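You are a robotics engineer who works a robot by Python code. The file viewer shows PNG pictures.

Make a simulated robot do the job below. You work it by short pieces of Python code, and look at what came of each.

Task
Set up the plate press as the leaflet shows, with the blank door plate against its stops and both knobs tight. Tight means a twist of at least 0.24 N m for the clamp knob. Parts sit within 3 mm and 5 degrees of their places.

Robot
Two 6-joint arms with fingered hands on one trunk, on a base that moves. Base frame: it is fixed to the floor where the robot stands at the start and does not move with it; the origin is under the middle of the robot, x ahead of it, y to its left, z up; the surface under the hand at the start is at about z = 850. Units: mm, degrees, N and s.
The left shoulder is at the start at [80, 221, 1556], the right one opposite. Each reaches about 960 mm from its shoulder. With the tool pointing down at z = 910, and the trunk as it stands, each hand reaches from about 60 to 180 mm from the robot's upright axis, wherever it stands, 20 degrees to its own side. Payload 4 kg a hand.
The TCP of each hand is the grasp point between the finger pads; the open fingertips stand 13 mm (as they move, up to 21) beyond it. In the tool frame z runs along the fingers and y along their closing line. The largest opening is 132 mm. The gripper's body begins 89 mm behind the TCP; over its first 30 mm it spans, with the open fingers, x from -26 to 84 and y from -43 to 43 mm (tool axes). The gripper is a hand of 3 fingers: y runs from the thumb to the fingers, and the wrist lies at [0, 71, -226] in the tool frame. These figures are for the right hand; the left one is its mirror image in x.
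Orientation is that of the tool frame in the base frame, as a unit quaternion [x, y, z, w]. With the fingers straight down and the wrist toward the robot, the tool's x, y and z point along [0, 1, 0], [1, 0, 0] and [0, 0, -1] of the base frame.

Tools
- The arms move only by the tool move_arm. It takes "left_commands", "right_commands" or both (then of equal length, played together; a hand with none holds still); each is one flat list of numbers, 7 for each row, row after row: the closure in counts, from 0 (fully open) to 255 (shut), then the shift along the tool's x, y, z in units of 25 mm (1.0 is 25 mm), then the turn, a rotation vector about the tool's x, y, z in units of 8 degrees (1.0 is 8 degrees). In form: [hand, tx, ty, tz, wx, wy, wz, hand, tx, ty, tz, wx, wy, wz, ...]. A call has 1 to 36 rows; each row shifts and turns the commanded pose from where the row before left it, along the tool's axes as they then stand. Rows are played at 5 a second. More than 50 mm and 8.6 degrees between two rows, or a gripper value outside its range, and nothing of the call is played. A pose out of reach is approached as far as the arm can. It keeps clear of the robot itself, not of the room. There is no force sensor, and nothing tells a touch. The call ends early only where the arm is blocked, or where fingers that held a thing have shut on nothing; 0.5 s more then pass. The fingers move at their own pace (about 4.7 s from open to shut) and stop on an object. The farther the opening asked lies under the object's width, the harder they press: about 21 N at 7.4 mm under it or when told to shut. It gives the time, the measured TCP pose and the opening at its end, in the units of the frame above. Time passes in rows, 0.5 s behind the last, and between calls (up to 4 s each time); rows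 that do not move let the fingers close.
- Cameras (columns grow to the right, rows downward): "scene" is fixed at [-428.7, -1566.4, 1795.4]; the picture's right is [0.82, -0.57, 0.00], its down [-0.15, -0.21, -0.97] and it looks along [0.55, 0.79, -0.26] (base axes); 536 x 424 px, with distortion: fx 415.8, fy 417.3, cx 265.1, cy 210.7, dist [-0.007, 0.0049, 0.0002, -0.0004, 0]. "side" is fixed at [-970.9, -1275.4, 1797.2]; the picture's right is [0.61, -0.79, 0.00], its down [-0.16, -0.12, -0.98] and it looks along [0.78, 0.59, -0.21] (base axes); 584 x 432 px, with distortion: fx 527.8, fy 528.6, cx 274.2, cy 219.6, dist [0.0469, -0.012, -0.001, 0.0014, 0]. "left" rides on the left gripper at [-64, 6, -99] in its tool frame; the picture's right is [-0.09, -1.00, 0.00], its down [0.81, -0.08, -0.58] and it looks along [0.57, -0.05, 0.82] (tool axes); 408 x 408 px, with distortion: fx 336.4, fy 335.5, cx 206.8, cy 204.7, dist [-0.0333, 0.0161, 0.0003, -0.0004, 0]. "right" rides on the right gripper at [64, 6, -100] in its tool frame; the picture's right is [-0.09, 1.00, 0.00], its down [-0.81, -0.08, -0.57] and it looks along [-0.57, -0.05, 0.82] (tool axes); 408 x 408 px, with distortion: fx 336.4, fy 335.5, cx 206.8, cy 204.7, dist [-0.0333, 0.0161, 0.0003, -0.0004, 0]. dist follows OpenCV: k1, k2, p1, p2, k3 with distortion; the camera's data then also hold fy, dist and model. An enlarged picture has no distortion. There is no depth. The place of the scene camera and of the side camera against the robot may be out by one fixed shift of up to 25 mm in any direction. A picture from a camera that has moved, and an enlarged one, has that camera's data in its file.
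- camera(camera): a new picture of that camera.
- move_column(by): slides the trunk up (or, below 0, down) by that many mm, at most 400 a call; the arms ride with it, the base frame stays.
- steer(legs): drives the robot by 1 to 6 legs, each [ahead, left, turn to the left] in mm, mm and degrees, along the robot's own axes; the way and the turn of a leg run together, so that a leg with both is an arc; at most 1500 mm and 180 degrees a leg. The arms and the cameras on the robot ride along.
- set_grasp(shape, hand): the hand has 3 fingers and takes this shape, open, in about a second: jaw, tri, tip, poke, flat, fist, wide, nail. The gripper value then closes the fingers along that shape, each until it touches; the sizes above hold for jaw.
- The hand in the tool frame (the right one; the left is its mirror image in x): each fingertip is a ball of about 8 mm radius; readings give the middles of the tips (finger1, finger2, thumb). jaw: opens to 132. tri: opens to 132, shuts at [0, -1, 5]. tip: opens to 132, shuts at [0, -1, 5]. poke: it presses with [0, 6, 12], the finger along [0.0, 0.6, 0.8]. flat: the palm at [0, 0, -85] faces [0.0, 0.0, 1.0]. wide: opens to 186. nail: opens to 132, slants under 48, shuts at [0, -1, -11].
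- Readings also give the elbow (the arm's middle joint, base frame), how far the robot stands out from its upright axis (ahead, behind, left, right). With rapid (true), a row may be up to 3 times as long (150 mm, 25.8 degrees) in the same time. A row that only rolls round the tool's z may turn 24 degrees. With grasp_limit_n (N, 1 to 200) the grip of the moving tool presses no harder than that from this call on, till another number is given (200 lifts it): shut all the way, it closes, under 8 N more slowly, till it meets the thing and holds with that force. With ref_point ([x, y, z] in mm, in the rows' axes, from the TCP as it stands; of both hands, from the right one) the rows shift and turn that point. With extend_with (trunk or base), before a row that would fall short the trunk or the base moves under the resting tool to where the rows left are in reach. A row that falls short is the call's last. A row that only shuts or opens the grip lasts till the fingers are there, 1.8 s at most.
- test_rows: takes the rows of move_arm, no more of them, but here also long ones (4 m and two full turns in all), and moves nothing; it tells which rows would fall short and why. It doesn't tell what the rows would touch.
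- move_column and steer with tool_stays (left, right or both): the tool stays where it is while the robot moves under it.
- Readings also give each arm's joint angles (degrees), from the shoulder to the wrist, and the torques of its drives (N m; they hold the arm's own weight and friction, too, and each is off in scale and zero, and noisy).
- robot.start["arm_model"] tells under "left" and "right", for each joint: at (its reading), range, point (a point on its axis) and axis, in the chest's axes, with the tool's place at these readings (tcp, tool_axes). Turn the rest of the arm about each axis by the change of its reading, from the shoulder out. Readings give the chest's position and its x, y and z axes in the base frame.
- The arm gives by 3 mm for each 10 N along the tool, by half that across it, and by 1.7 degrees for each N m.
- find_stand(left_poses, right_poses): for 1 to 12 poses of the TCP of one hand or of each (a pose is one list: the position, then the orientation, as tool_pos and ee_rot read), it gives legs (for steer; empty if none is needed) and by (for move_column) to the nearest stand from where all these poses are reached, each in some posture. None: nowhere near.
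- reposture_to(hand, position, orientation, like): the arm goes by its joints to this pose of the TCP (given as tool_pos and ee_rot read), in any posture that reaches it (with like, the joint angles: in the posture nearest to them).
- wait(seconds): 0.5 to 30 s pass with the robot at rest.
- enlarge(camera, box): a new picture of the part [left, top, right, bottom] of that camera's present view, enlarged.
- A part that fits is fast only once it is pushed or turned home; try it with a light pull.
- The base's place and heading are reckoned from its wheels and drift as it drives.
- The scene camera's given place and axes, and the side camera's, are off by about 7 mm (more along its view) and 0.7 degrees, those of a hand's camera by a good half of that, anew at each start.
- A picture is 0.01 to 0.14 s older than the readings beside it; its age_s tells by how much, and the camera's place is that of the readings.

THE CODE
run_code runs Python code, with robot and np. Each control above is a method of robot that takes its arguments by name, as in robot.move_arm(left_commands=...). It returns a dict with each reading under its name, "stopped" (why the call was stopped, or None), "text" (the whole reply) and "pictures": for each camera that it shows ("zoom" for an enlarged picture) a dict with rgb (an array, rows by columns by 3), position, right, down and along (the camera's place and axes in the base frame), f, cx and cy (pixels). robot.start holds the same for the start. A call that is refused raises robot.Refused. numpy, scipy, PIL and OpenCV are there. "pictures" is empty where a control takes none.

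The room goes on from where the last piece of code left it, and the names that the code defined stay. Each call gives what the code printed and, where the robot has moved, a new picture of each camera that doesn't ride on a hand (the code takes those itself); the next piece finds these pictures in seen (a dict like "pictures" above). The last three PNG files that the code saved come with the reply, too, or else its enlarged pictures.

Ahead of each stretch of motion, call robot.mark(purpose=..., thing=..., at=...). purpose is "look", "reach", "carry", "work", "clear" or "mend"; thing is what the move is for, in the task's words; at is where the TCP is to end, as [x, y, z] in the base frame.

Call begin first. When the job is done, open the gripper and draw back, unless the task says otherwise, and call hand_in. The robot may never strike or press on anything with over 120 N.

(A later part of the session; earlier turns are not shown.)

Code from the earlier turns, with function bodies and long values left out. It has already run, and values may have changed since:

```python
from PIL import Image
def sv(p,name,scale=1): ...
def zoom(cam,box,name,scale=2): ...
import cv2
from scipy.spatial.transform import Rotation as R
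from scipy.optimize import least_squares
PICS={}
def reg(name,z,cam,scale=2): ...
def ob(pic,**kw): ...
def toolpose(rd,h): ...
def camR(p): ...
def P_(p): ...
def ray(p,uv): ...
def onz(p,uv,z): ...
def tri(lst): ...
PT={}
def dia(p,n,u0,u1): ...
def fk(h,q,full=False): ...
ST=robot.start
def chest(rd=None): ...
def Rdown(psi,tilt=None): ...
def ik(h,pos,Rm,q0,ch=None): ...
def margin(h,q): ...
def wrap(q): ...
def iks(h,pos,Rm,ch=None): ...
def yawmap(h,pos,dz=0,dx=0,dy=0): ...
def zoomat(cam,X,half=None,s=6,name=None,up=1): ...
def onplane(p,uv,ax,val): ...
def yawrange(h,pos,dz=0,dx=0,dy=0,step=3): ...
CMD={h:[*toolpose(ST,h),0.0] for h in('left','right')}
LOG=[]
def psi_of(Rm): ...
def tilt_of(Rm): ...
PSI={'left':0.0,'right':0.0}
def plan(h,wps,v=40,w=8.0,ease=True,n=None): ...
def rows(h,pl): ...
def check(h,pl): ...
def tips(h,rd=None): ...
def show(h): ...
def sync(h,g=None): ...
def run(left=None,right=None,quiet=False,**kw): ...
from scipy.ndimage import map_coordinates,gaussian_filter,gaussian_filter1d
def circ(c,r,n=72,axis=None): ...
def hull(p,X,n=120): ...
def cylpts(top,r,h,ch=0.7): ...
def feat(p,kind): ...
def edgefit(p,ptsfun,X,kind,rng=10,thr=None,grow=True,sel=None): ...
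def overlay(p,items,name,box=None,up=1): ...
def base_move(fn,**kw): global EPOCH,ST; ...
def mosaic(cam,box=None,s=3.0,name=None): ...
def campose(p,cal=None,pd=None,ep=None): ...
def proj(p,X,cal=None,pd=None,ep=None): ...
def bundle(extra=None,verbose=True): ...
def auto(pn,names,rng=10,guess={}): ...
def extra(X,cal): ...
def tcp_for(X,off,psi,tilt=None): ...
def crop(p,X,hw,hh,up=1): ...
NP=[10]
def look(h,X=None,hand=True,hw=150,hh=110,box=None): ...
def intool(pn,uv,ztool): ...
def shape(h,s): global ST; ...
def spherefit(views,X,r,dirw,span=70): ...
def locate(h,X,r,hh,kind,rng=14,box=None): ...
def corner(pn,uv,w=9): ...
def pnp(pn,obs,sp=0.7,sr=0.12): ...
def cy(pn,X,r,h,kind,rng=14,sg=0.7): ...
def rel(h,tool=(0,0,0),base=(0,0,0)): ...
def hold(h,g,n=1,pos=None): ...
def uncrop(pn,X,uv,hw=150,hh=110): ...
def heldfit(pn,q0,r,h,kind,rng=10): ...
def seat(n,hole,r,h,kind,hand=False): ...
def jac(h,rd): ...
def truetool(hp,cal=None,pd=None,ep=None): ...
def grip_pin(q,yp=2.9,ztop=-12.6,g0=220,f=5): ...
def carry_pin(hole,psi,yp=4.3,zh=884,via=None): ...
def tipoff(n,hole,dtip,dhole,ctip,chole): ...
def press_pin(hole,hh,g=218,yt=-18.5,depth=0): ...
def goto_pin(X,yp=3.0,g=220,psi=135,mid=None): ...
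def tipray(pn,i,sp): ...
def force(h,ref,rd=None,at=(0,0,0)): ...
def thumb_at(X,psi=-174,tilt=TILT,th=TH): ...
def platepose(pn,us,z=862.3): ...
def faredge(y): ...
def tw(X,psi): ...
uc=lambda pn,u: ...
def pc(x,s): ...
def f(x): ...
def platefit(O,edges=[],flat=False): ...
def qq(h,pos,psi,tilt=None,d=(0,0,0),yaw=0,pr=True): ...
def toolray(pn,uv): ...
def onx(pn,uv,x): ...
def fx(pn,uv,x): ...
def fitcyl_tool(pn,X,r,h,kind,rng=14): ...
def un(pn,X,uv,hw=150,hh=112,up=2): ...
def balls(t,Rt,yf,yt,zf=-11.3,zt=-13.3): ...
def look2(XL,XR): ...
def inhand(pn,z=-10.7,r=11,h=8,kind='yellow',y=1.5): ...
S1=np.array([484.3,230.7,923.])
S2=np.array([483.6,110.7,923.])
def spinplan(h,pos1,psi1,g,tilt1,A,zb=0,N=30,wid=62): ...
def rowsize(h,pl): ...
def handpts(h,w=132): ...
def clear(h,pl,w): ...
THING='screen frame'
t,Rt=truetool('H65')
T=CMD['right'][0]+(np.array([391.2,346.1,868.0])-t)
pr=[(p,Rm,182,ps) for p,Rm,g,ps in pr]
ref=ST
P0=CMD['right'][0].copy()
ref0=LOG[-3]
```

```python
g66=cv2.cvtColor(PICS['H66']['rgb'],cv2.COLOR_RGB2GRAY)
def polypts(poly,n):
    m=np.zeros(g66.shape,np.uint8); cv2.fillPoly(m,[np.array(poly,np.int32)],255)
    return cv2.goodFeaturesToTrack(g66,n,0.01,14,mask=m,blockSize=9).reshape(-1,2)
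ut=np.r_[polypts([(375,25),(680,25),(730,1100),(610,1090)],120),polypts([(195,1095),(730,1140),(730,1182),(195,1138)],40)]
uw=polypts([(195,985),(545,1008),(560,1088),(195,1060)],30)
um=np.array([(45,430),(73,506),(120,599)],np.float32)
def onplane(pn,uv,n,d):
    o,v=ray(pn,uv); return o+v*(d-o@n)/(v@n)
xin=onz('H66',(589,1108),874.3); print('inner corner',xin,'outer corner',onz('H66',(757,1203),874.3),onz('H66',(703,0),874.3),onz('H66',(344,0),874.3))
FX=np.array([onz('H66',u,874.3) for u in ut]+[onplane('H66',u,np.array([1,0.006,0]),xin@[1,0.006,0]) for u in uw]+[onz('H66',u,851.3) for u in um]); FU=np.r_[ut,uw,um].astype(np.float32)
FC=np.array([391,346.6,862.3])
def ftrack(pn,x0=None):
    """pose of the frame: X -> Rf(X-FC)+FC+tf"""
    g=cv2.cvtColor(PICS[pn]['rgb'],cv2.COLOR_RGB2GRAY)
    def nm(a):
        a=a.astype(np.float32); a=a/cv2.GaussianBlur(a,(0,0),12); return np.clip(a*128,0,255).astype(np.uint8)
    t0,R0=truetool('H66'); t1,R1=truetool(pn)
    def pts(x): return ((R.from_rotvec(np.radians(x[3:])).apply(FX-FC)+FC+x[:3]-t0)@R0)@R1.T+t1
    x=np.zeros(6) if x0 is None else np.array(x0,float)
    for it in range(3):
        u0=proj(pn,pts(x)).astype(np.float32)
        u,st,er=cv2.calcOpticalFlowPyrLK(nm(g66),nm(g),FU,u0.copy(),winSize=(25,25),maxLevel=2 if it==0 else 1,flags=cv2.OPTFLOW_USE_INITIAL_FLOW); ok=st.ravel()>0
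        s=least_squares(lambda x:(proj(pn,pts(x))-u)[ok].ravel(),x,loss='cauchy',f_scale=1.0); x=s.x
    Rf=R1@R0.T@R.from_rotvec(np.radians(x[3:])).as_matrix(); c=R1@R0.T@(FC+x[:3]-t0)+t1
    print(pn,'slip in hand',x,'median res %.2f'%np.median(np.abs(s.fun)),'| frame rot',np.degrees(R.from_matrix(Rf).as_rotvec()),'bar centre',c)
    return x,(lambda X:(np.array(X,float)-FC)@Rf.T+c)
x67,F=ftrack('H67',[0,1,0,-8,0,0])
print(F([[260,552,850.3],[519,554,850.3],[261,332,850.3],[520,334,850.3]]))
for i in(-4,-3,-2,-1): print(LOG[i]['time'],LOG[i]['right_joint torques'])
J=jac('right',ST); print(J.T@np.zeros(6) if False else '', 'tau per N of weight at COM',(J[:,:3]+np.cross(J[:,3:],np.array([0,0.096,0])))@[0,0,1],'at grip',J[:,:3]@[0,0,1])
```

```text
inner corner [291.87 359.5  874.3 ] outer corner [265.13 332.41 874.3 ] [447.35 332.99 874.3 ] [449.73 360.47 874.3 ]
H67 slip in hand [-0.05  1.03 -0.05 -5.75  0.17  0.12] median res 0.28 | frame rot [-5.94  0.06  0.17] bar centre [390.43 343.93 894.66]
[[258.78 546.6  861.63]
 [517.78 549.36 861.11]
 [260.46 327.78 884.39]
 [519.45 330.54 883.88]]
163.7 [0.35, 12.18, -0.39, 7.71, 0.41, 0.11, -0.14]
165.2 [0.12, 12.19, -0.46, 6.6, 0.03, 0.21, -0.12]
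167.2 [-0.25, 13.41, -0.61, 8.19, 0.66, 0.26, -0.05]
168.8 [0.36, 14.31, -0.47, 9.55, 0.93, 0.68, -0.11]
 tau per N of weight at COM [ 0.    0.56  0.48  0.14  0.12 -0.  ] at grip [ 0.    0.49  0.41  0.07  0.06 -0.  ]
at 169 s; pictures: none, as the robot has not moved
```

```python
FH=np.array([[506.0,504.8,874.3],[507.1,384.8,874.3]])   # holes, top face, in the frame's model
def rigid_cmd(h,Rc,X0,X1):
    Rm=Rc@CMD[h][1]; p=X1+Rc@(CMD[h][0]-X0); ps=PSI[h]+wrap(psi_of(Rm)-PSI[h]); return p,ps,tilt_of(Rm)
def axes(H,nrm):
    y=H[0]-H[1]; y/=np.linalg.norm(y); z=nrm-y*(nrm@y); z/=np.linalg.norm(z); return np.c_[np.cross(y,z),y,z]
H=F(FH); nrm=F(FC+[0,0,1])-F(FC); Rc=axes(np.array([S1,S2]),np.array([0,0,1.]))@axes(H,nrm).T
T,ps,tl=rigid_cmd('right',Rc,H.mean(0),(S1+S2)/2+[0,0,24+10]); print(T,ps,tl)
P0=CMD['right'][0].copy()
pr=plan('right',[(P0+[-2,-10,40],-90,255,[12.5,0,0]),(np.array([384,290,T[2]+12]),-90.2,255,tl),(np.array([373,130,T[2]+12]),ps,255,tl),(T,ps,255,tl)],v=16,ease=False,n=200)
N=26; s=(1-np.cos(np.pi*np.arange(1,N+1)/N))/2; pr=[pr[max(0,int(round(x*200))-1)] for x in s]
print(rowsize('right',pr)); check('right',pr)
cor=F([[260,552,850.3],[519,554,850.3],[261,332,850.3],[520,334,850.3]]); ct=(cor-P0)@CMD['right'][1]
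print([(int(p[1]),int((ct@Rm.T+p)[:,2].min())) for p,Rm,_,_ in pr])
run(right=pr)
NP[0]=68; X=np.array([470,170,940.]); sv(mosaic('right',s=3,name='H68'),'a.png'); sv(zoomat('side',X,up=2,name='D68'),'b.png'); sv(zoomat('scene',X,up=2,name='C68'),'c.png')
x68,F=ftrack('H68',x67); print(F(FH))
```

```text
[368.34  73.24 949.52] -90.92973534527206 [13.94 -0.3   0.  ]
(np.float64(18.669115651836773), np.float64(1.2205755686822684))
right rows 26 margins [46 46 46 46 46 46 46 45 42 40 38 36 35 34 32 31 29 26 24 23 21 20 19 19 18 18] q end [  0.51 -14.12   0.   116.96  54.62 -97.07 100.73]
every row is in reach
[(343, 863), (343, 867), (342, 874), (341, 885), (338, 900), (334, 914), (325, 927), (314, 936), (298, 943), (281, 944), (264, 944), (245, 944), (226, 944), (208, 944), (189, 944), (172, 944), (155, 944), (138, 944), (124, 944), (110, 942), (100, 940), (89, 937), (82, 935), (77, 934), (74, 933), (73, 932)]
right t 175.0 pos [367.9  72.9 950.1] err [-0.44 -0.34  0.58] psi -90.81 tilt [14.13 -0.44] w 26.1 tips [[12.3, 18.2, 4.3], [-12.5, 18.5, 3.8], [-0.2, -21.9, 4.2]] 
   q [0.4, -14.9, 0.0, 117.8, 54.6, -96.9, 100.5] tau [-0.41, 6.29, -0.63, 8.03, 1.35, 0.19, -0.11] chest [3.3, 172.4, 1485.9]
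  >> right joints allow a turn about the tool's z of: [60.0, -30.0]
H68 slip in hand [-0.03  0.73 -0.51 -6.48 -0.77  0.  ] median res 0.35 | frame rot [-0.34 -0.99 -1.05] bar centre [367.13  73.79 945.68]
[[484.8  229.93 958.75]
 [483.69 109.93 959.46]]
at 175 s; pictures: scene, side, a.png, b.png, c.png
```

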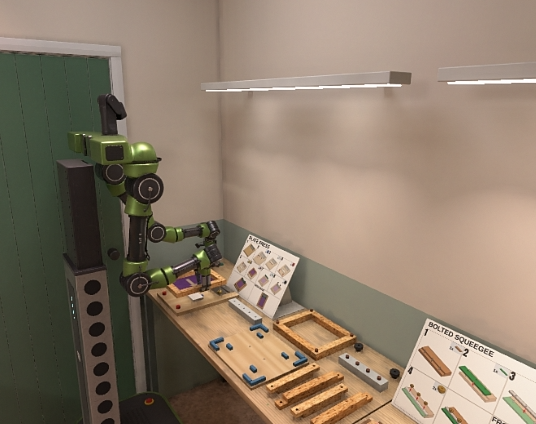

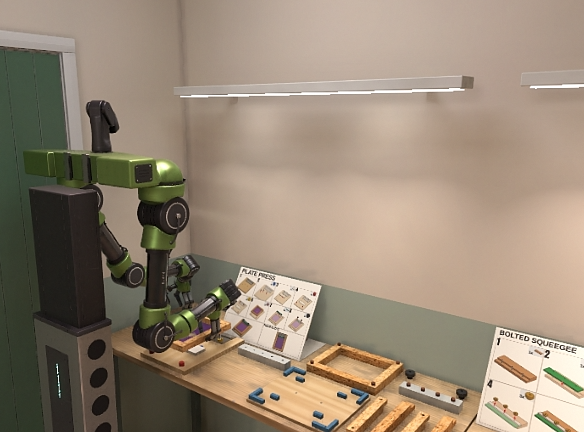

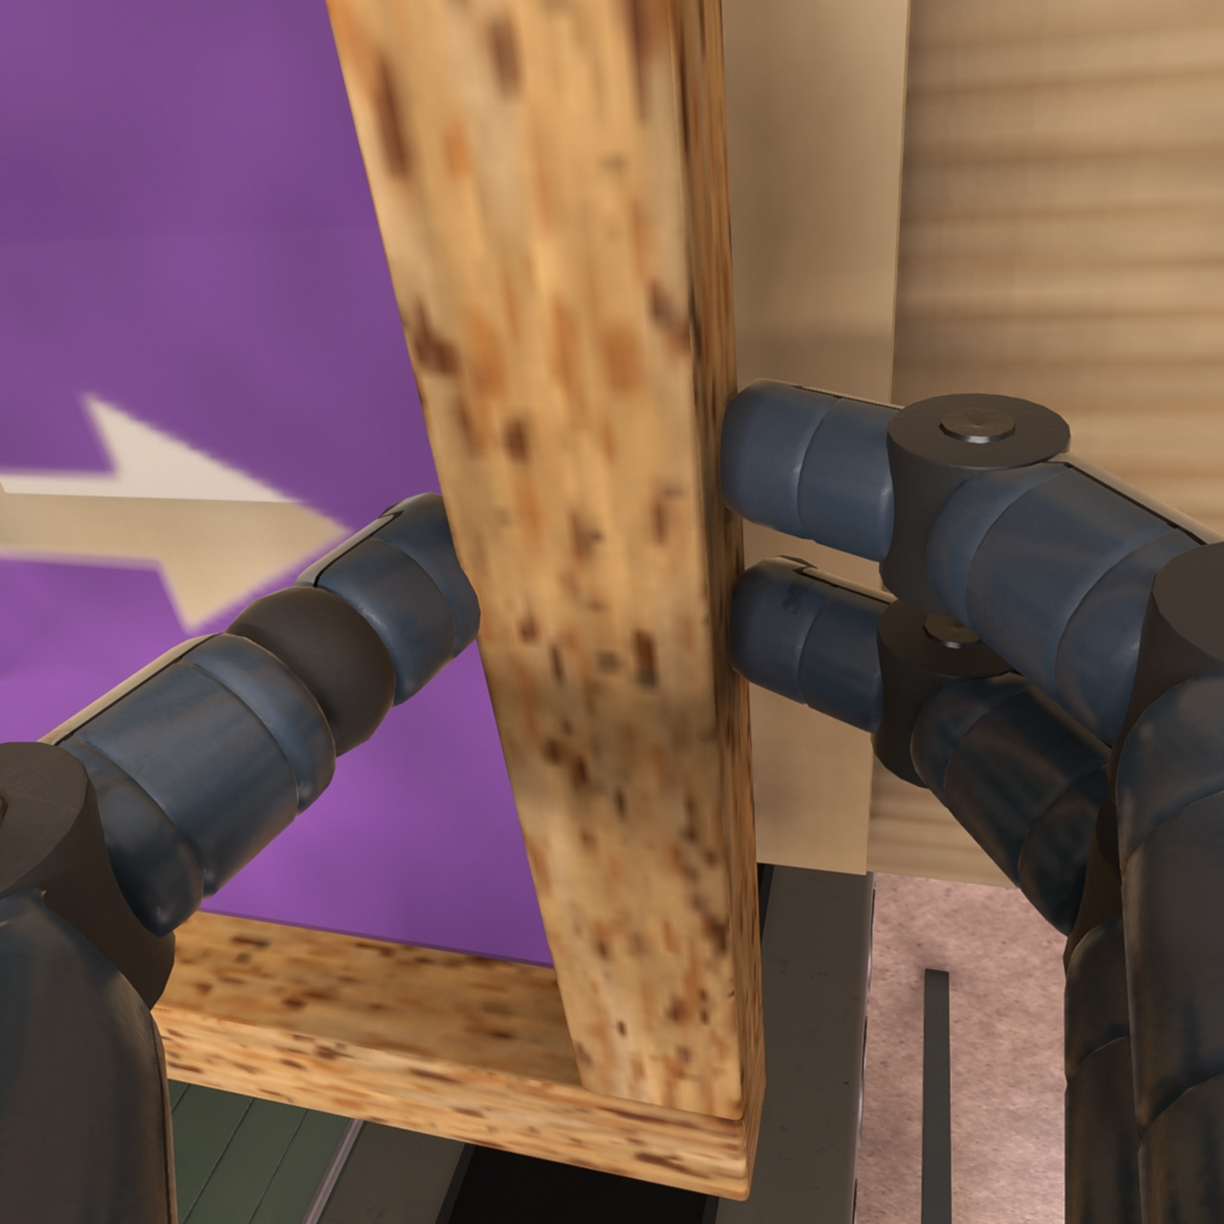

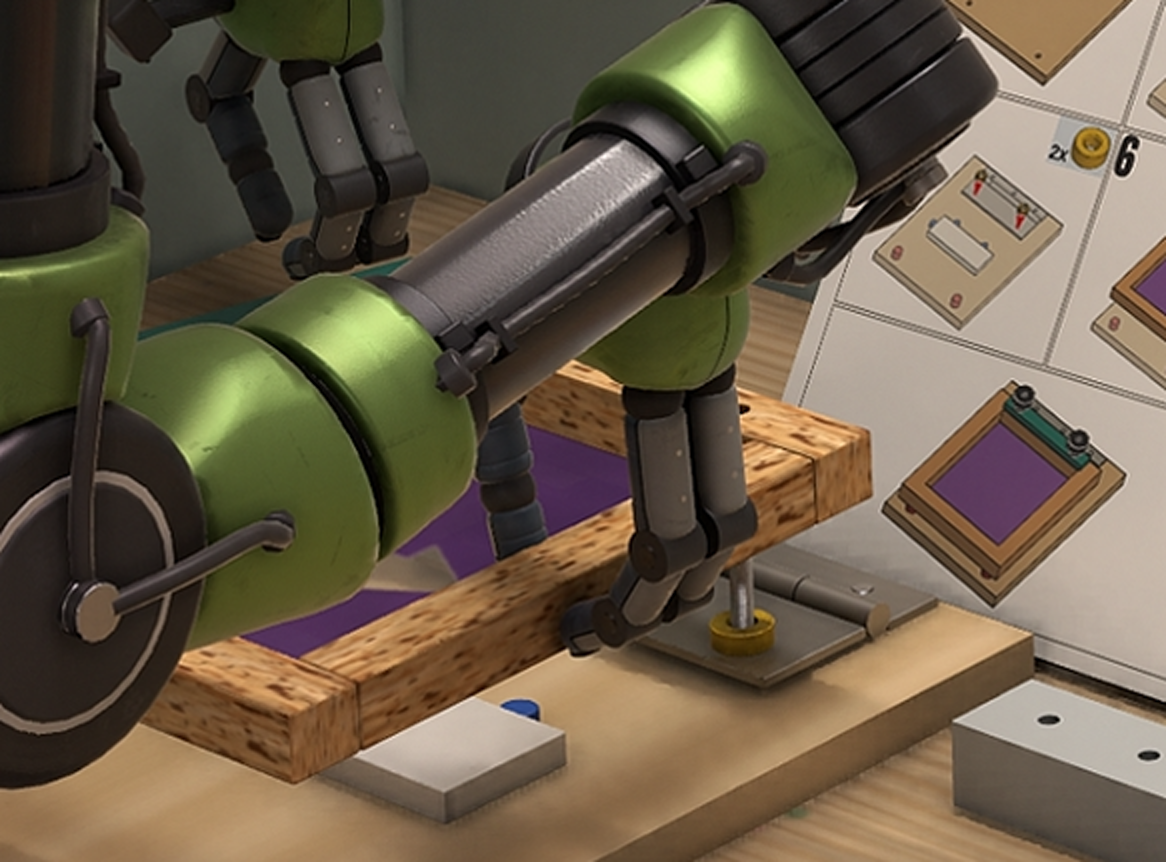

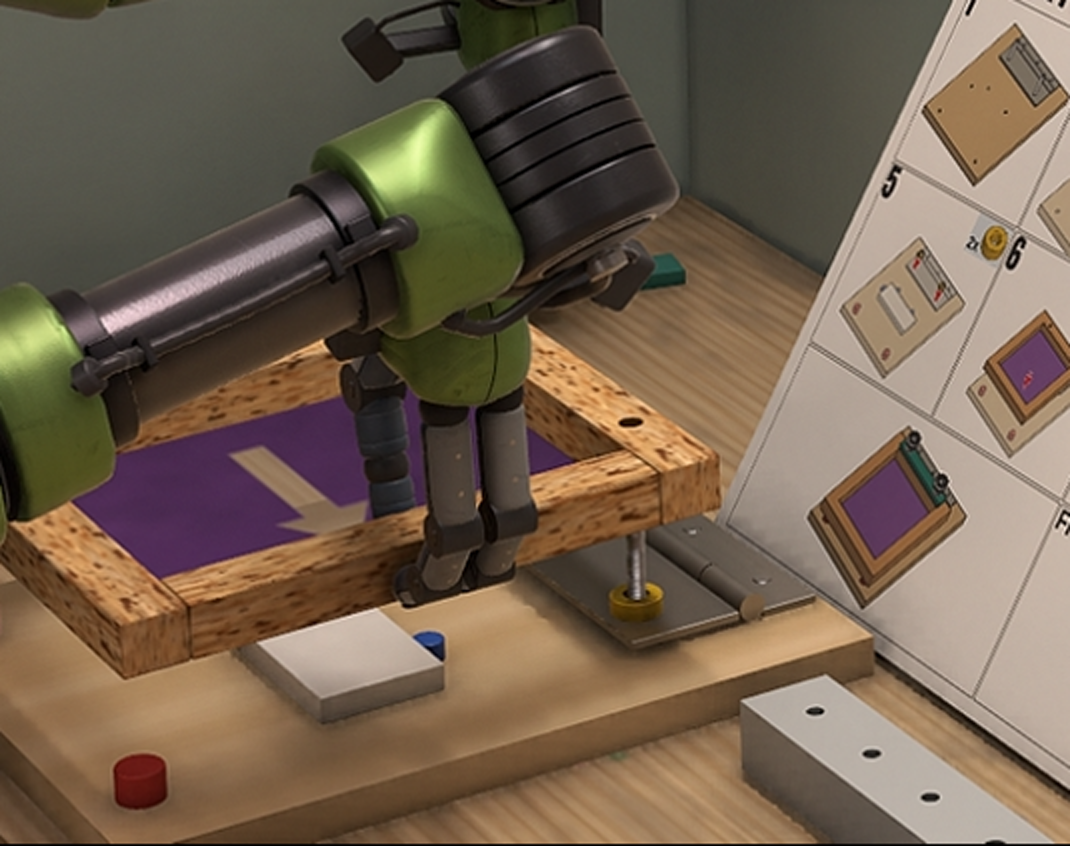

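```python
def tiles(lst,name,hw=30,up=5,cols=4):
    ims=[]
    for pn,u in lst:
        x0,y0=u[0]-hw,u[1]-hw; M=np.array([[up,0,-x0*up],[0,up,-y0*up]],float)
        im=cv2.warpAffine(PICS[pn]['rgb'],M,(2*hw*up,2*hw*up),flags=cv2.INTER_CUBIC); c=hw*up
        for d in((1,0),(-1,0),(0,1),(0,-1)): cv2.line(im,(c+d[0]*8,c+d[1]*8),(c+d[0]*22,c+d[1]*22),(0,255,0),1)
        im[0]=255; im[:,0]=255; ims.append(im)
    while len(ims)%cols: ims.append(ims[0]*0)
    Image.fromarray(np.vstack([np.hstack(ims[i:i+cols]) for i in range(0,len(ims),cols)])).save(name)
O68={'NRt':((290,714),(121,625)),'NRb':((294,784),(124,678)),'FRt':((871,429),(718,455)),'FRb':((874,497),(720,508)),'JNt':((356,682),(186,610)),'JFt':((814,457),(660,472))}
tiles([(pn,u) for k in O68 for pn,u in zip(('D68','C68'),O68[k])]+[('C68',(630.5,422)),('D68',(737,409)),('C68',(637,560)),('D68',(741,590))],'a.png')
for k,(a,b) in O68.items(): print(k,tri([('D68',a),('C68',b)]))
print(F([[263.5,332.3,874.3],[263.5,332.3,850.3],[521,333.3,874.3]]))
```

```text
NRt [236.77  64.78 954.45]
NRb [236.63  64.2  932.23]
FRt [494.68  59.91 960.77]
FRb [494.98  59.55 936.93]
JNt [262.5   62.93 955.08]
JFt [468.94  62.17 958.99]
[[239.2   61.91 955.55]
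 [239.61  61.76 931.55]
 [496.63  58.19 960.  ]]
at 175 s; pictures: a.png
```

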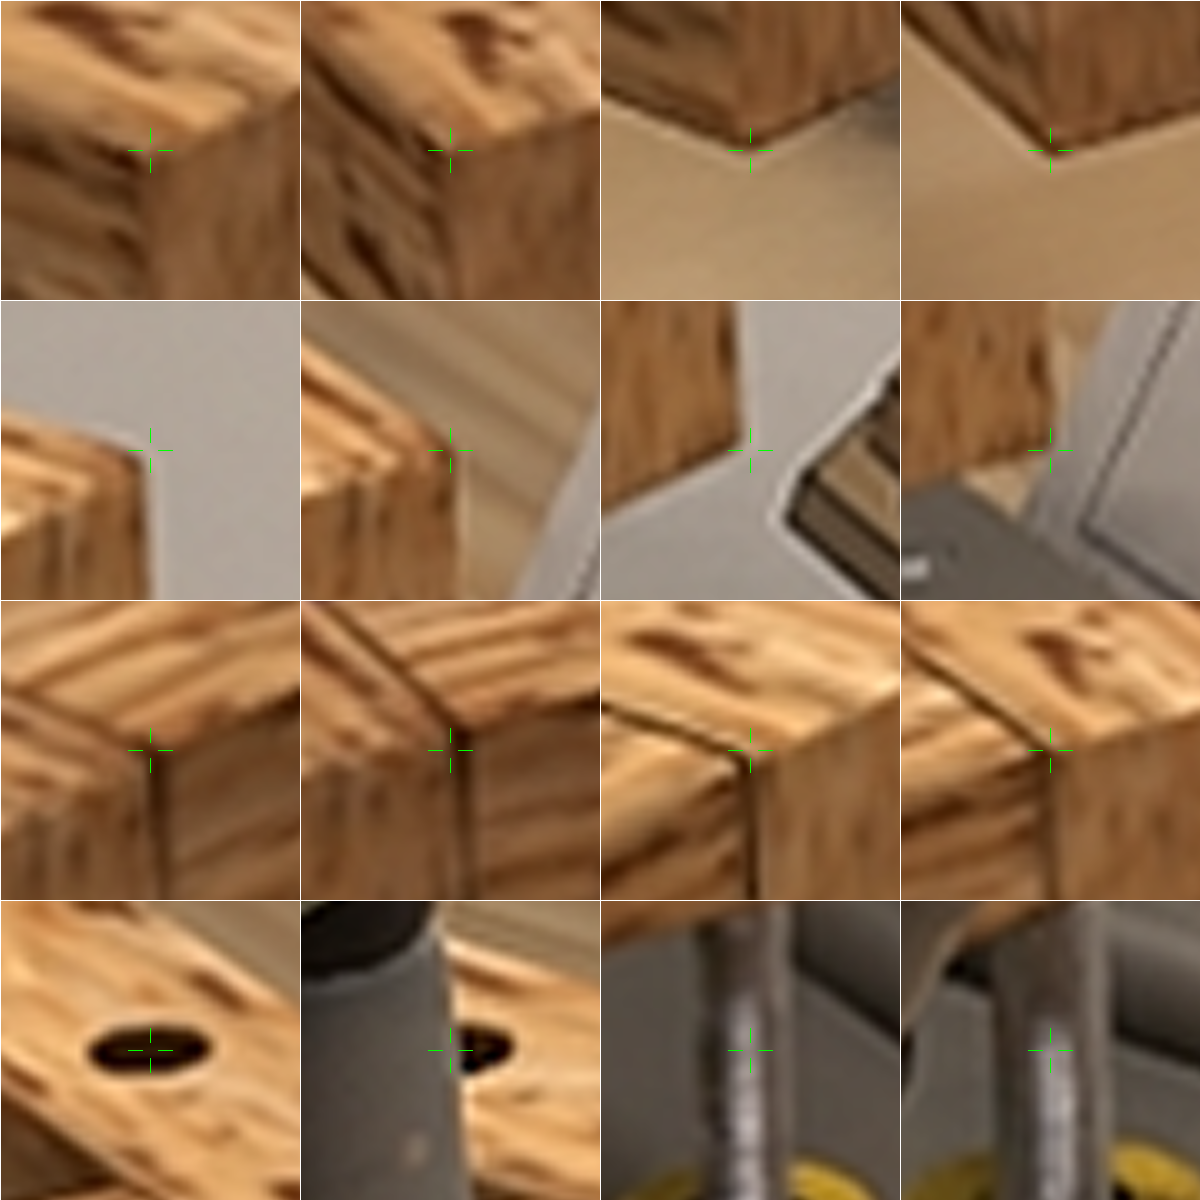

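```python
O68={'NRt':((289.6,716),(121,627)),'NRb':((294.3,785),(124.3,680.3)),'FRt':((869.3,430),(719.3,455.5)),'FRb':((873.3,496),(721.5,507.5)),'JNt':((357.2,682.5),(188.5,607.5)),'JFt':((813.5,459.5),(659.3,473.5)),'H2':((734.8,409.5),(630.7,422))}
for k,(a,b) in O68.items(): print(k,tri([('D68',a),('C68',b)]))
def fmodel(L,Ht,hy): return {'NRt':(-L+14,-hy,0),'NRb':(-L+14,-hy,-Ht),'FRt':(14,-hy,0),'FRb':(14,-hy,-Ht),'JNt':(-L+42,-hy,0),'JFt':(-14,-hy,0),'H2':(0,0,0)}
def res(x):
    M=fmodel(*x[6:9]); Rf=R.from_rotvec(np.radians(x[3:6])); r=[]
    for k,uv in O68.items():
        X=Rf.apply(M[k])+x[:3]
        for pn,u in zip(('D68','C68'),uv): r+=list((proj(pn,X)-u)/(0.5 if k=='H2' else 1))
    return np.r_[r,(x[3]+0.34)/0.3,(x[4]+0.99)/0.3]
s=least_squares(res,[484,111,959,0,-1,-1,260,24,50]); C=np.linalg.inv(s.jac.T@s.jac); print(s.x,np.sqrt(np.diag(C)),s.fun)
def vax(lst):
    A=[];b=[]
    for pn,u in lst:
        o,d=ray(pn,u); n=np.array([-d[1],d[0]]); n/=np.linalg.norm(n); A.append(n); b.append(n@o[:2])
    return np.linalg.lstsq(np.array(A),np.array(b),rcond=None)[0]
print('stud2 axis',vax([('C68',(636.3,560)),('D68',(741.3,590))]),'hole axis',vax([('D68',O68['H2'][0]),('C68',O68['H2'][1])]))
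def edge_line(pn,a,b,n=25,rg=6):
    g=gaussian_filter(PICS[pn]['rgb'].astype(float),(1,1,0)); a=np.array(a,float); b=np.array(b,float); e=(b-a)/np.linalg.norm(b-a); nn=np.array([-e[1],e[0]]); t=np.arange(-rg,rg+.01,.25); out=[]
    S=np.linspace(0,1,n)
    for s_ in S:
        P=a+(b-a)*s_+t[:,None,None]*nn+np.arange(-4,5)[None,:,None]*e
        I=np.stack([map_coordinates(g[...,c],[P[...,1],P[...,0]],order=1,mode='nearest').mean(1) for c in range(3)],1)
        out.append(t[np.linalg.norm(np.gradient(I,axis=0),axis=1).argmax()])
    k=least_squares(lambda k:k[0]+k[1]*S-out,[0,0],loss='cauchy',f_scale=.5).x
    return a+k[0]*nn,b+(k[0]+k[1])*nn
def head(A,B): d=A-B; return np.degrees(np.arctan2(d[1],d[0]))
a,b=edge_line('H68',(906,8),(867,865)); A,B=onz('H68',a,868.15),onz('H68',b,868.15); print('board edge',A,B,head(A,B),'corner',onz('H68',(867,875),868.15))
nrm=F(FC+[0,0,1])-F(FC); dd=F([391,346,874.3])@nrm
a,b=edge_line('H68',(328,8),(553,960)); A,B=onplane('H68',a,nrm,dd),onplane('H68',b,nrm,dd); print('bar inner',A,B,head(A,B))
a,b=edge_line('H68',(175,1081),(735,1198)); A,B=onplane('H68',a,nrm,dd),onplane('H68',b,nrm,dd); print('near edge',A,B,head(A,B))
a,b=edge_line('H68',(721,8),(764,1040)); A,B=onplane('H68',a,nrm,dd-24),onplane('H68',b,nrm,dd-24); print('bar outer',A,B,head(A,B))
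```

```text
NRt [236.86  65.08 953.58]
NRb [236.68  64.09 931.62]
FRt [496.88  62.7  958.96]
FRb [496.81  61.52 936.03]
JNt [264.11  64.24 954.54]
JFt [468.55  62.08 958.37]
H2 [482.89 111.21 959.12]
[482.99 111.37 958.91  -0.05  -1.14  -0.64 260.05  23.    49.49] [0.37 0.48 0.28 0.2  0.11 0.19 0.6  0.22 0.34] [ 0.01  0.25 -0.63 -1.19 -0.61  0.85  0.04  0.66  1.34  1.05  0.21 -0.13 -0.36 -1.18 -0.08 -0.32  0.69  0.24  0.68 -1.27 -0.13 -0.34 -0.24 -0.93
 -0.45 -0.21  0.04  1.32  0.96 -0.49]
stud2 axis [484.36 111.69] hole axis [482.86 111.15]
board edge [413.84  43.84 868.15] [232.2   45.32 868.15] -0.464783056868366 corner [228.58  45.27 868.15]
bar inner [425.59  86.7  958.6 ] [303.36  88.06 956.49] -0.6411694654019612
near edge [240.32 182.01 954.83] [239.52  63.96 955.54] 89.60924063021562
bar outer [421.02  59.67 934.69] [252.25  61.62 931.77] -0.6598779435413913
at 175 s; pictures: none, as the robot has not moved
```

```python
ref=ST
Hb=np.array([483.3,111.2,936.]); Rc=R.from_rotvec(np.radians([0.2,1.0,0.22])).as_matrix()
T,ps,tl=rigid_cmd('right',Rc,Hb,Hb+[0.8,0.3,0]); print(T,ps,tl)
pr=[(T-[0,0,z],Rdown(ps,tl),255,ps) for z in(4,8,11,14,17,20)]
run(right=pr); print(force('right',ref))
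def fl(n,X=np.array([470,170,920.])):
    NP[0]=n; sv(mosaic('right',s=3,name=f'H{n}'),'a.png'); sv(zoomat('side',X,up=2,name=f'D{n}'),'b.png'); sv(zoomat('scene',X,up=2,name=f'C{n}'),'c.png')
fl(69); x69,F=ftrack('H69',x68); print(F(FH))
```

```text
[369.54  73.05 951.39] -90.83245780258855 [14.14  0.73 -0.  ]
right t 176.5 pos [368.4  72.4 931. ] err [-1.14 -0.65 -0.39] psi -90.92 tilt [14.14  0.69] w 26.7 tips [[12.3, 18.2, 4.3], [-12.2, 19.2, 5.1], [-0.5, -21.9, 2.8]] 
   q [0.3, -14.3, 0.0, 114.2, 54.5, -95.8, 98.9] tau [0.25, 5.79, -0.64, 8.05, 1.4, 0.3, -0.16] chest [3.1, 172.3, 1485.9]
  >> right joints allow a turn about the tool's z of: [70.0, -30.0]
[-0.49  0.2  -0.37]
H69 slip in hand [-0.03  0.03 -0.52 -4.4  -2.02  0.07] median res 0.28 | frame rot [ 1.85 -1.23 -0.93] bar centre [368.25  73.88 926.14]
[[485.47 229.67 945.71]
 [484.65 109.74 941.83]]
at 177 s; pictures: scene, side, a.png, b.png, c.png
```

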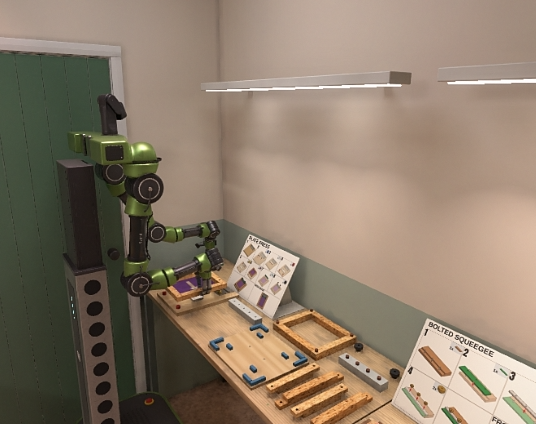

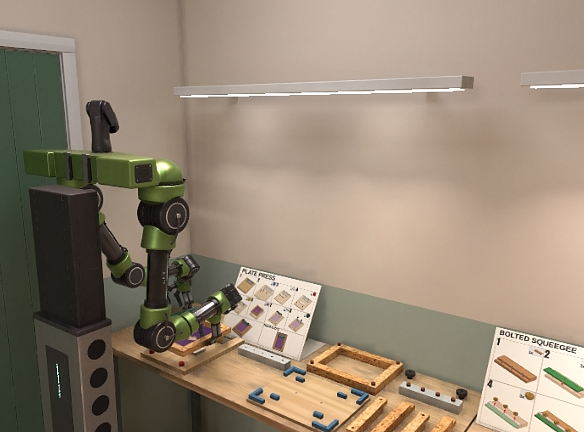

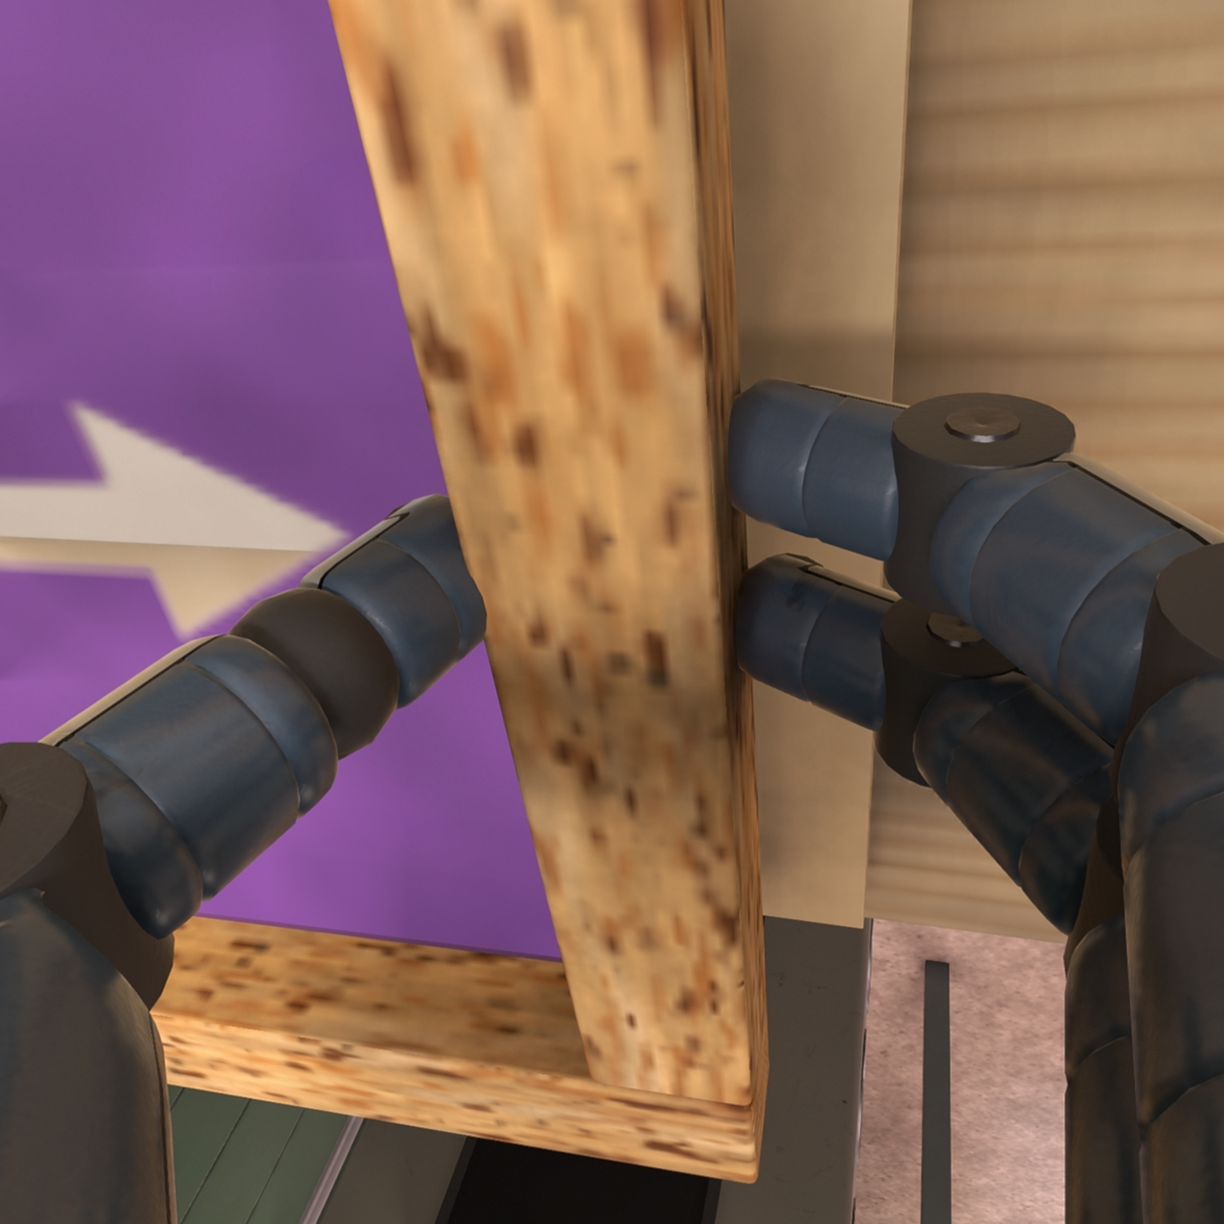

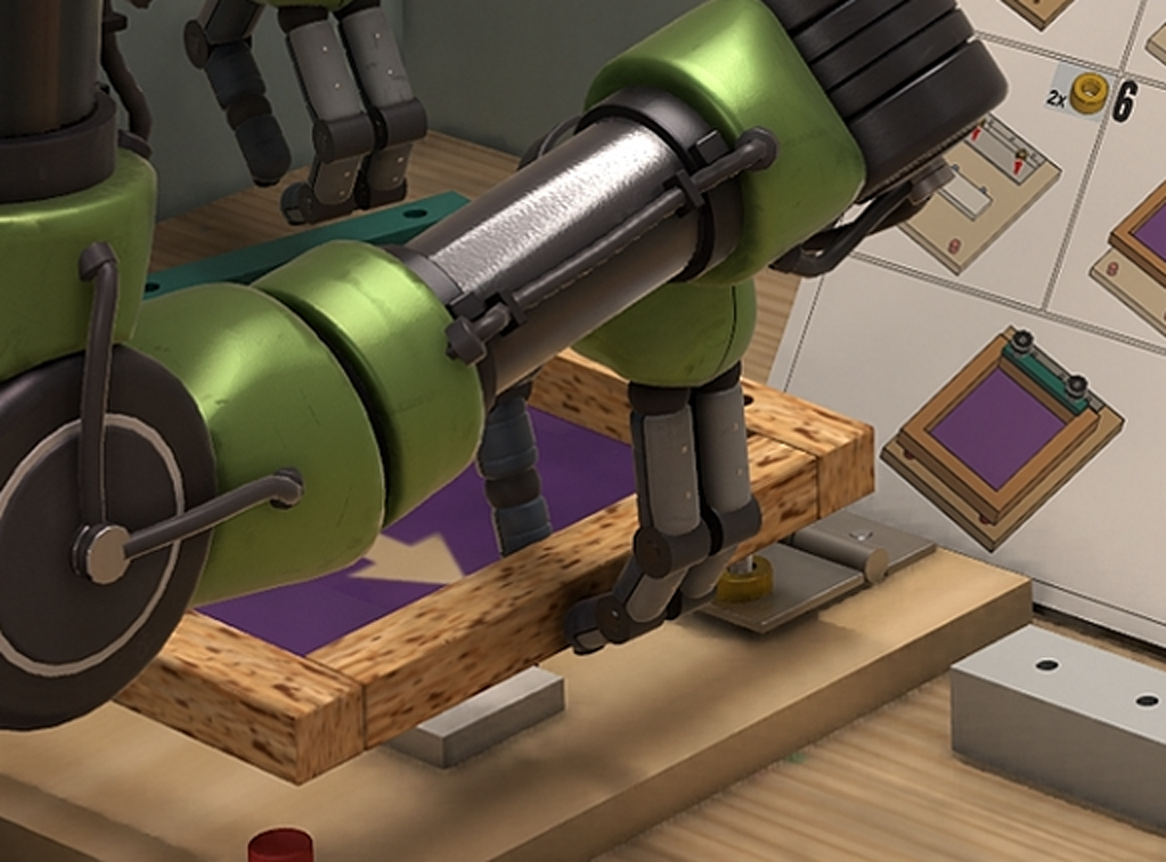

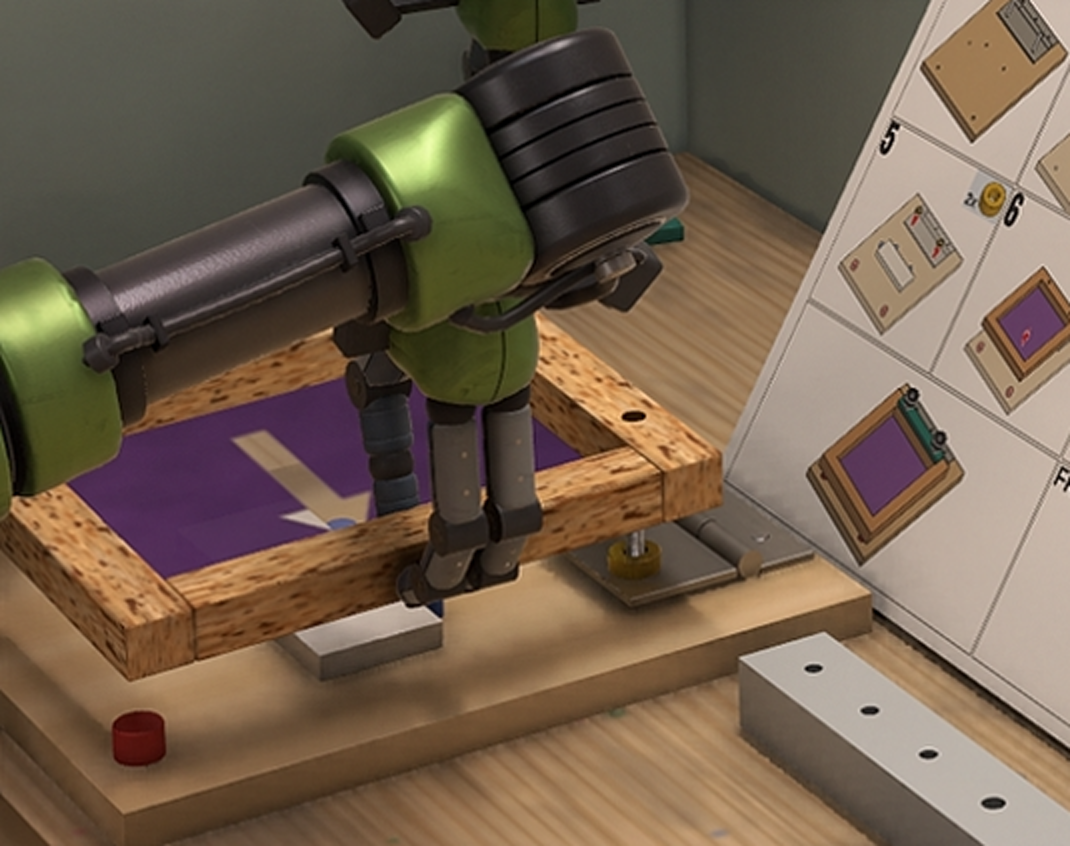

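```python
Hb=F(FH[1]); Rc=R.from_rotvec(np.radians([0,0,0.12])).as_matrix()
T,ps,tl=rigid_cmd('right',Rc,Hb,Hb+[-0.7,-0.6,-0.5])
run(right=[(T,Rdown(ps,tl),255,ps)]*2); print(force('right',ref))
fl(70); x70,F=ftrack('H70',x69); print(F(FH))
```

```text
right t 177.1 pos [368.2  72.7 932.2] err [-0.72  0.49  1.31] psi -90.92 tilt [14.14  0.69] w 26.7 tips [[11.2, 18.4, 4.4], [-12.2, 19.2, 5.1], [-0.5, -21.9, 2.8]] 
   q [0.5, -14.5, 0.0, 114.2, 54.5, -95.8, 98.7] tau [0.25, 5.45, -0.58, 8.69, 1.35, -0.01, -0.03] chest [3.4, 172.4, 1485.8]
  >> right joints allow a turn about the tool's z of: [70.0, -30.0]
[ 0.92  1.77 -2.52]
H70 slip in hand [-0.02 -0.01 -0.64 -5.14 -0.49 -0.18] median res 0.27 | frame rot [ 1.09  0.32 -1.14] bar centre [367.28  73.65 925.79]
[[485.47 229.28 940.12]
 [484.18 109.3  937.85]]
at 177 s; pictures: scene, side, a.png, b.png, c.png
```

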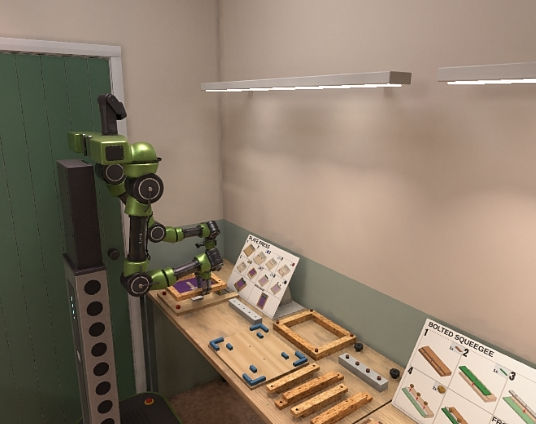

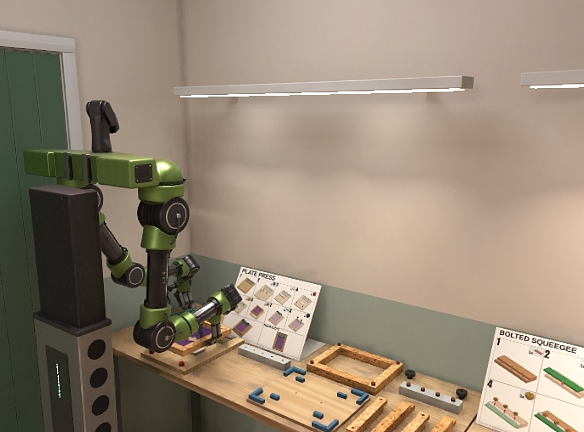

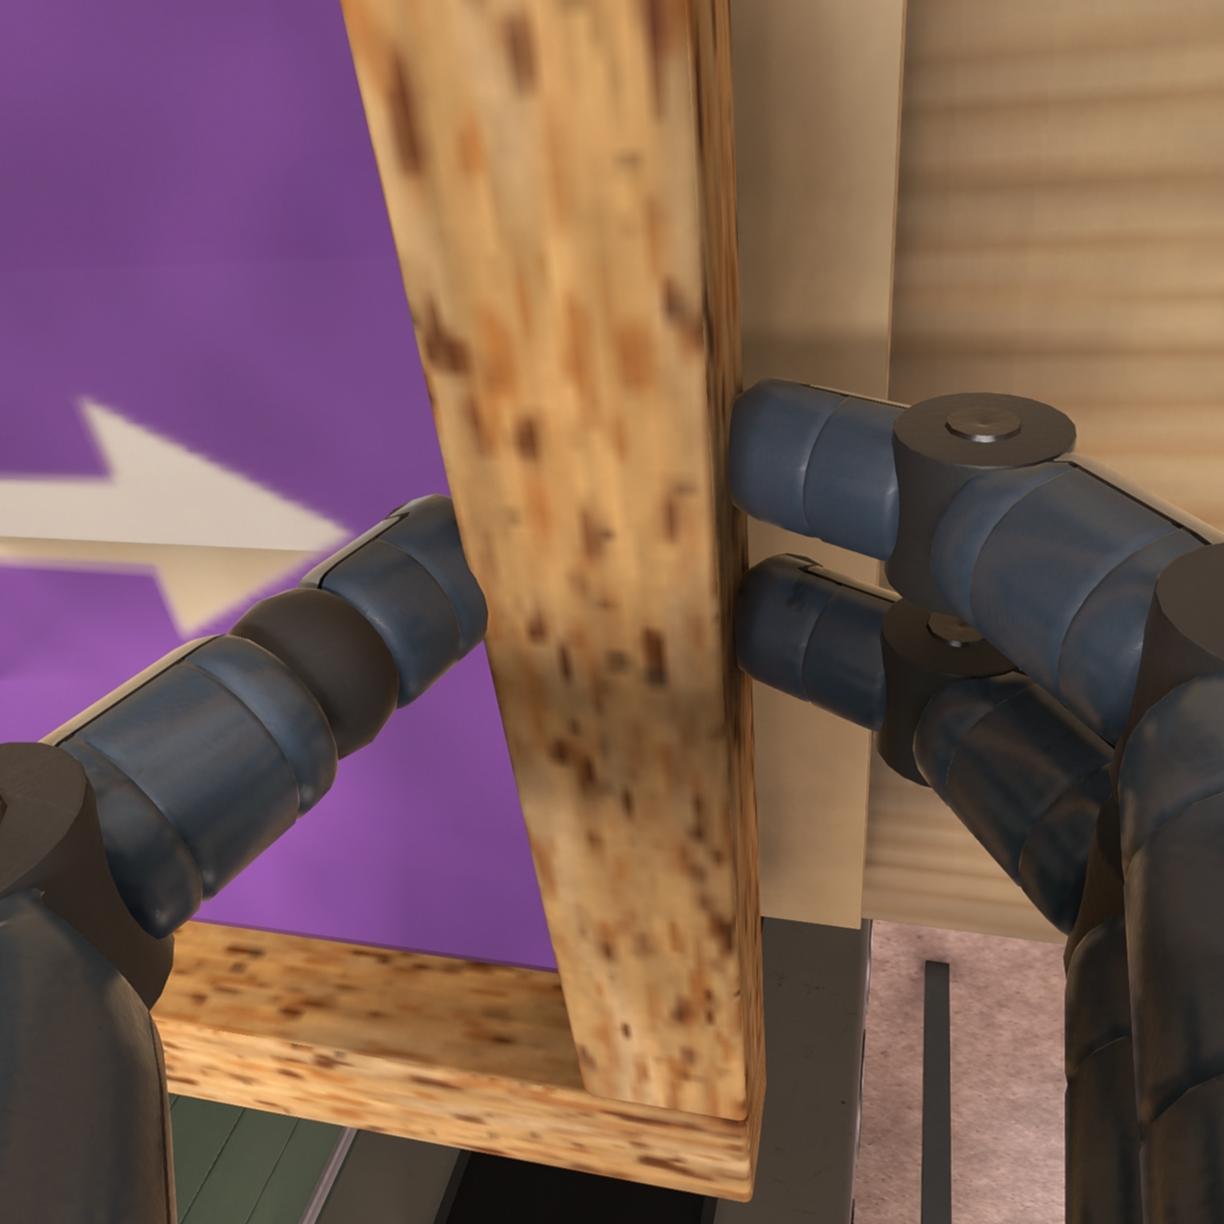

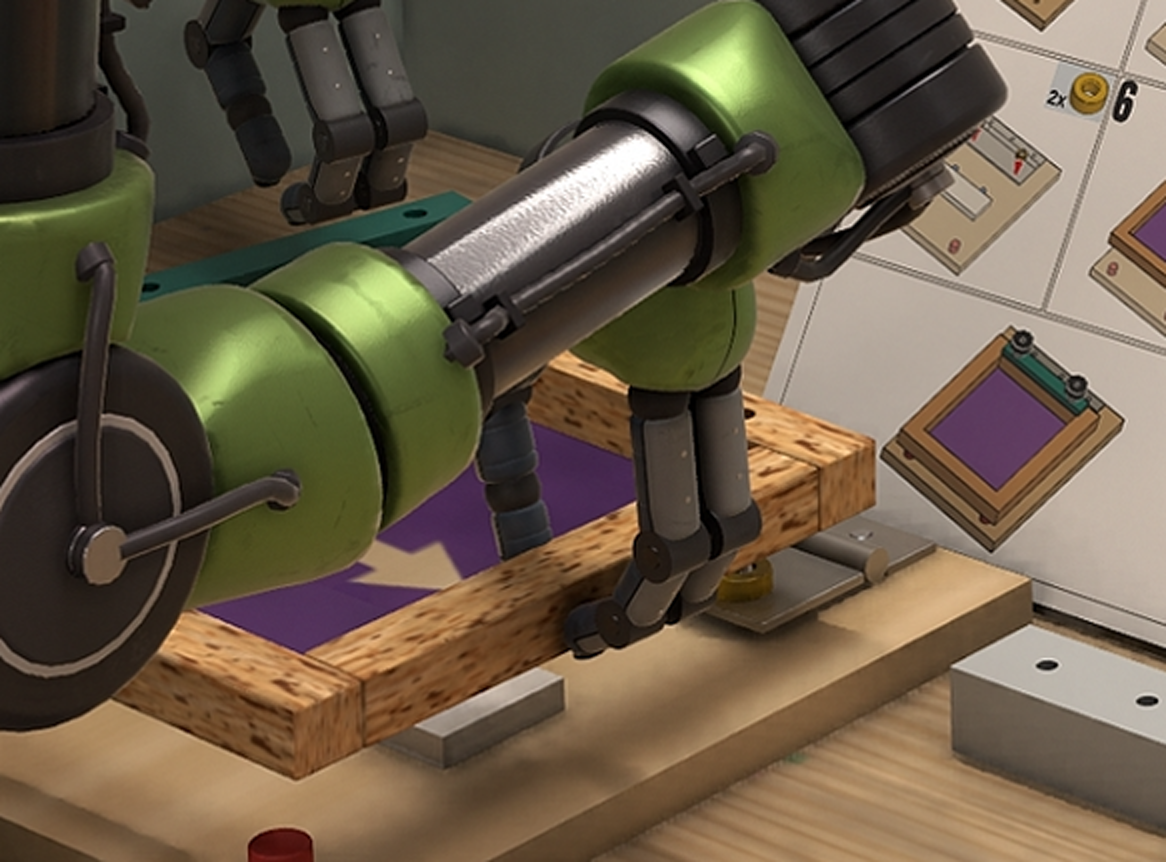

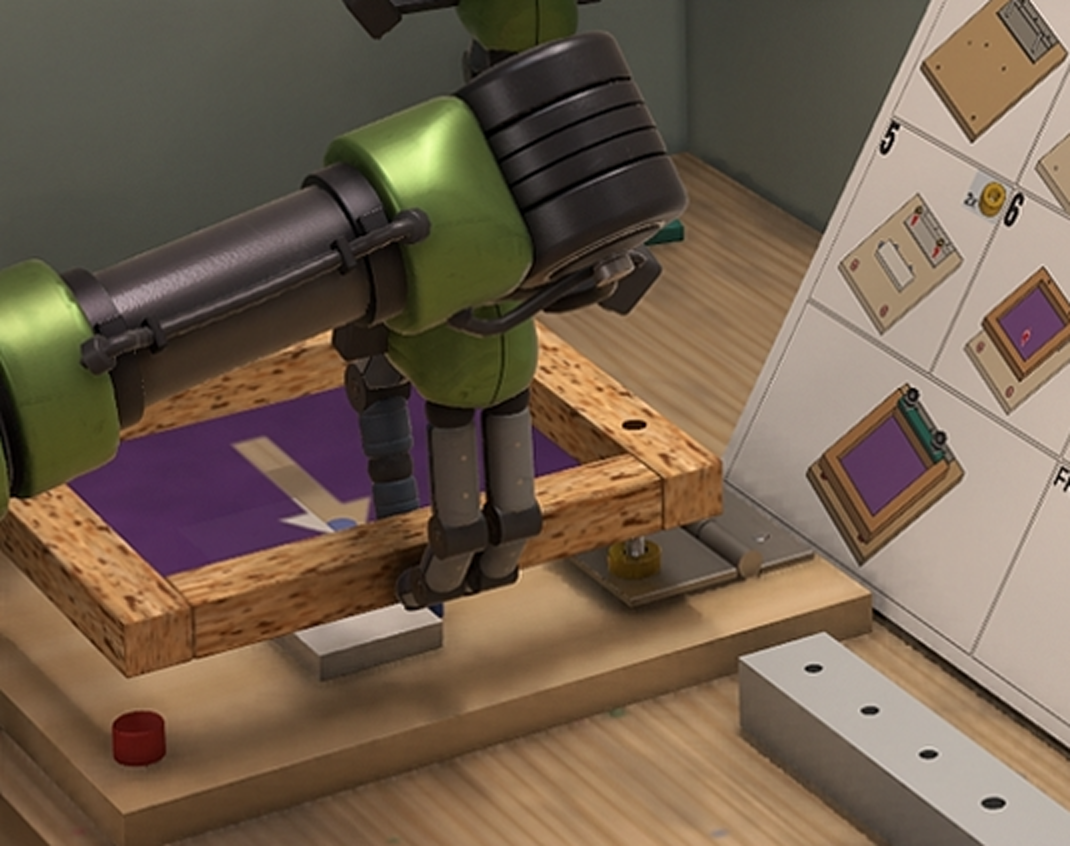

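```python
Hb=F(FH).mean(0)-[0,0,20]; Rc=R.from_rotvec(np.radians([-0.7,0,0])).as_matrix()
T,ps,tl=rigid_cmd('right',Rc,Hb,Hb+[0.3,-0.2,0])
run(right=[(T-[0,0,z],Rdown(ps,tl),255,ps) for z in(3,8,14,19)]); print(force('right',ref))
fl(71); x71,F=ftrack('H71',x70); print(F(FH))
```

```text
right t 178.3 pos [368.6  71.5 913.6] err [-0.62 -0.66  0.53] psi -90.92 tilt [13.45  0.7 ] w 26.7 tips [[11.2, 18.4, 4.4], [-12.2, 19.2, 5.1], [-0.5, -21.9, 2.8]] 
   q [0.1, -14.5, 0.0, 111.5, 53.6, -94.0, 96.7] tau [0.39, 5.55, -0.51, 8.07, 1.32, 0.06, -0.08] chest [3.3, 172.4, 1485.9]
  >> right joints allow a turn about the tool's z of: [70.0, -30.0]
[ 0.49  1.07 -1.  ]
H71 slip in hand [-0.01  0.01 -0.67 -4.95 -1.12  0.02] median res 0.30 | frame rot [ 0.69 -0.25 -0.89] bar centre [367.51  72.86 908.45]
[[484.89 229.1  922.82]
 [484.14 109.11 921.39]]
at 178 s; pictures: scene, side, a.png, b.png, c.png
```

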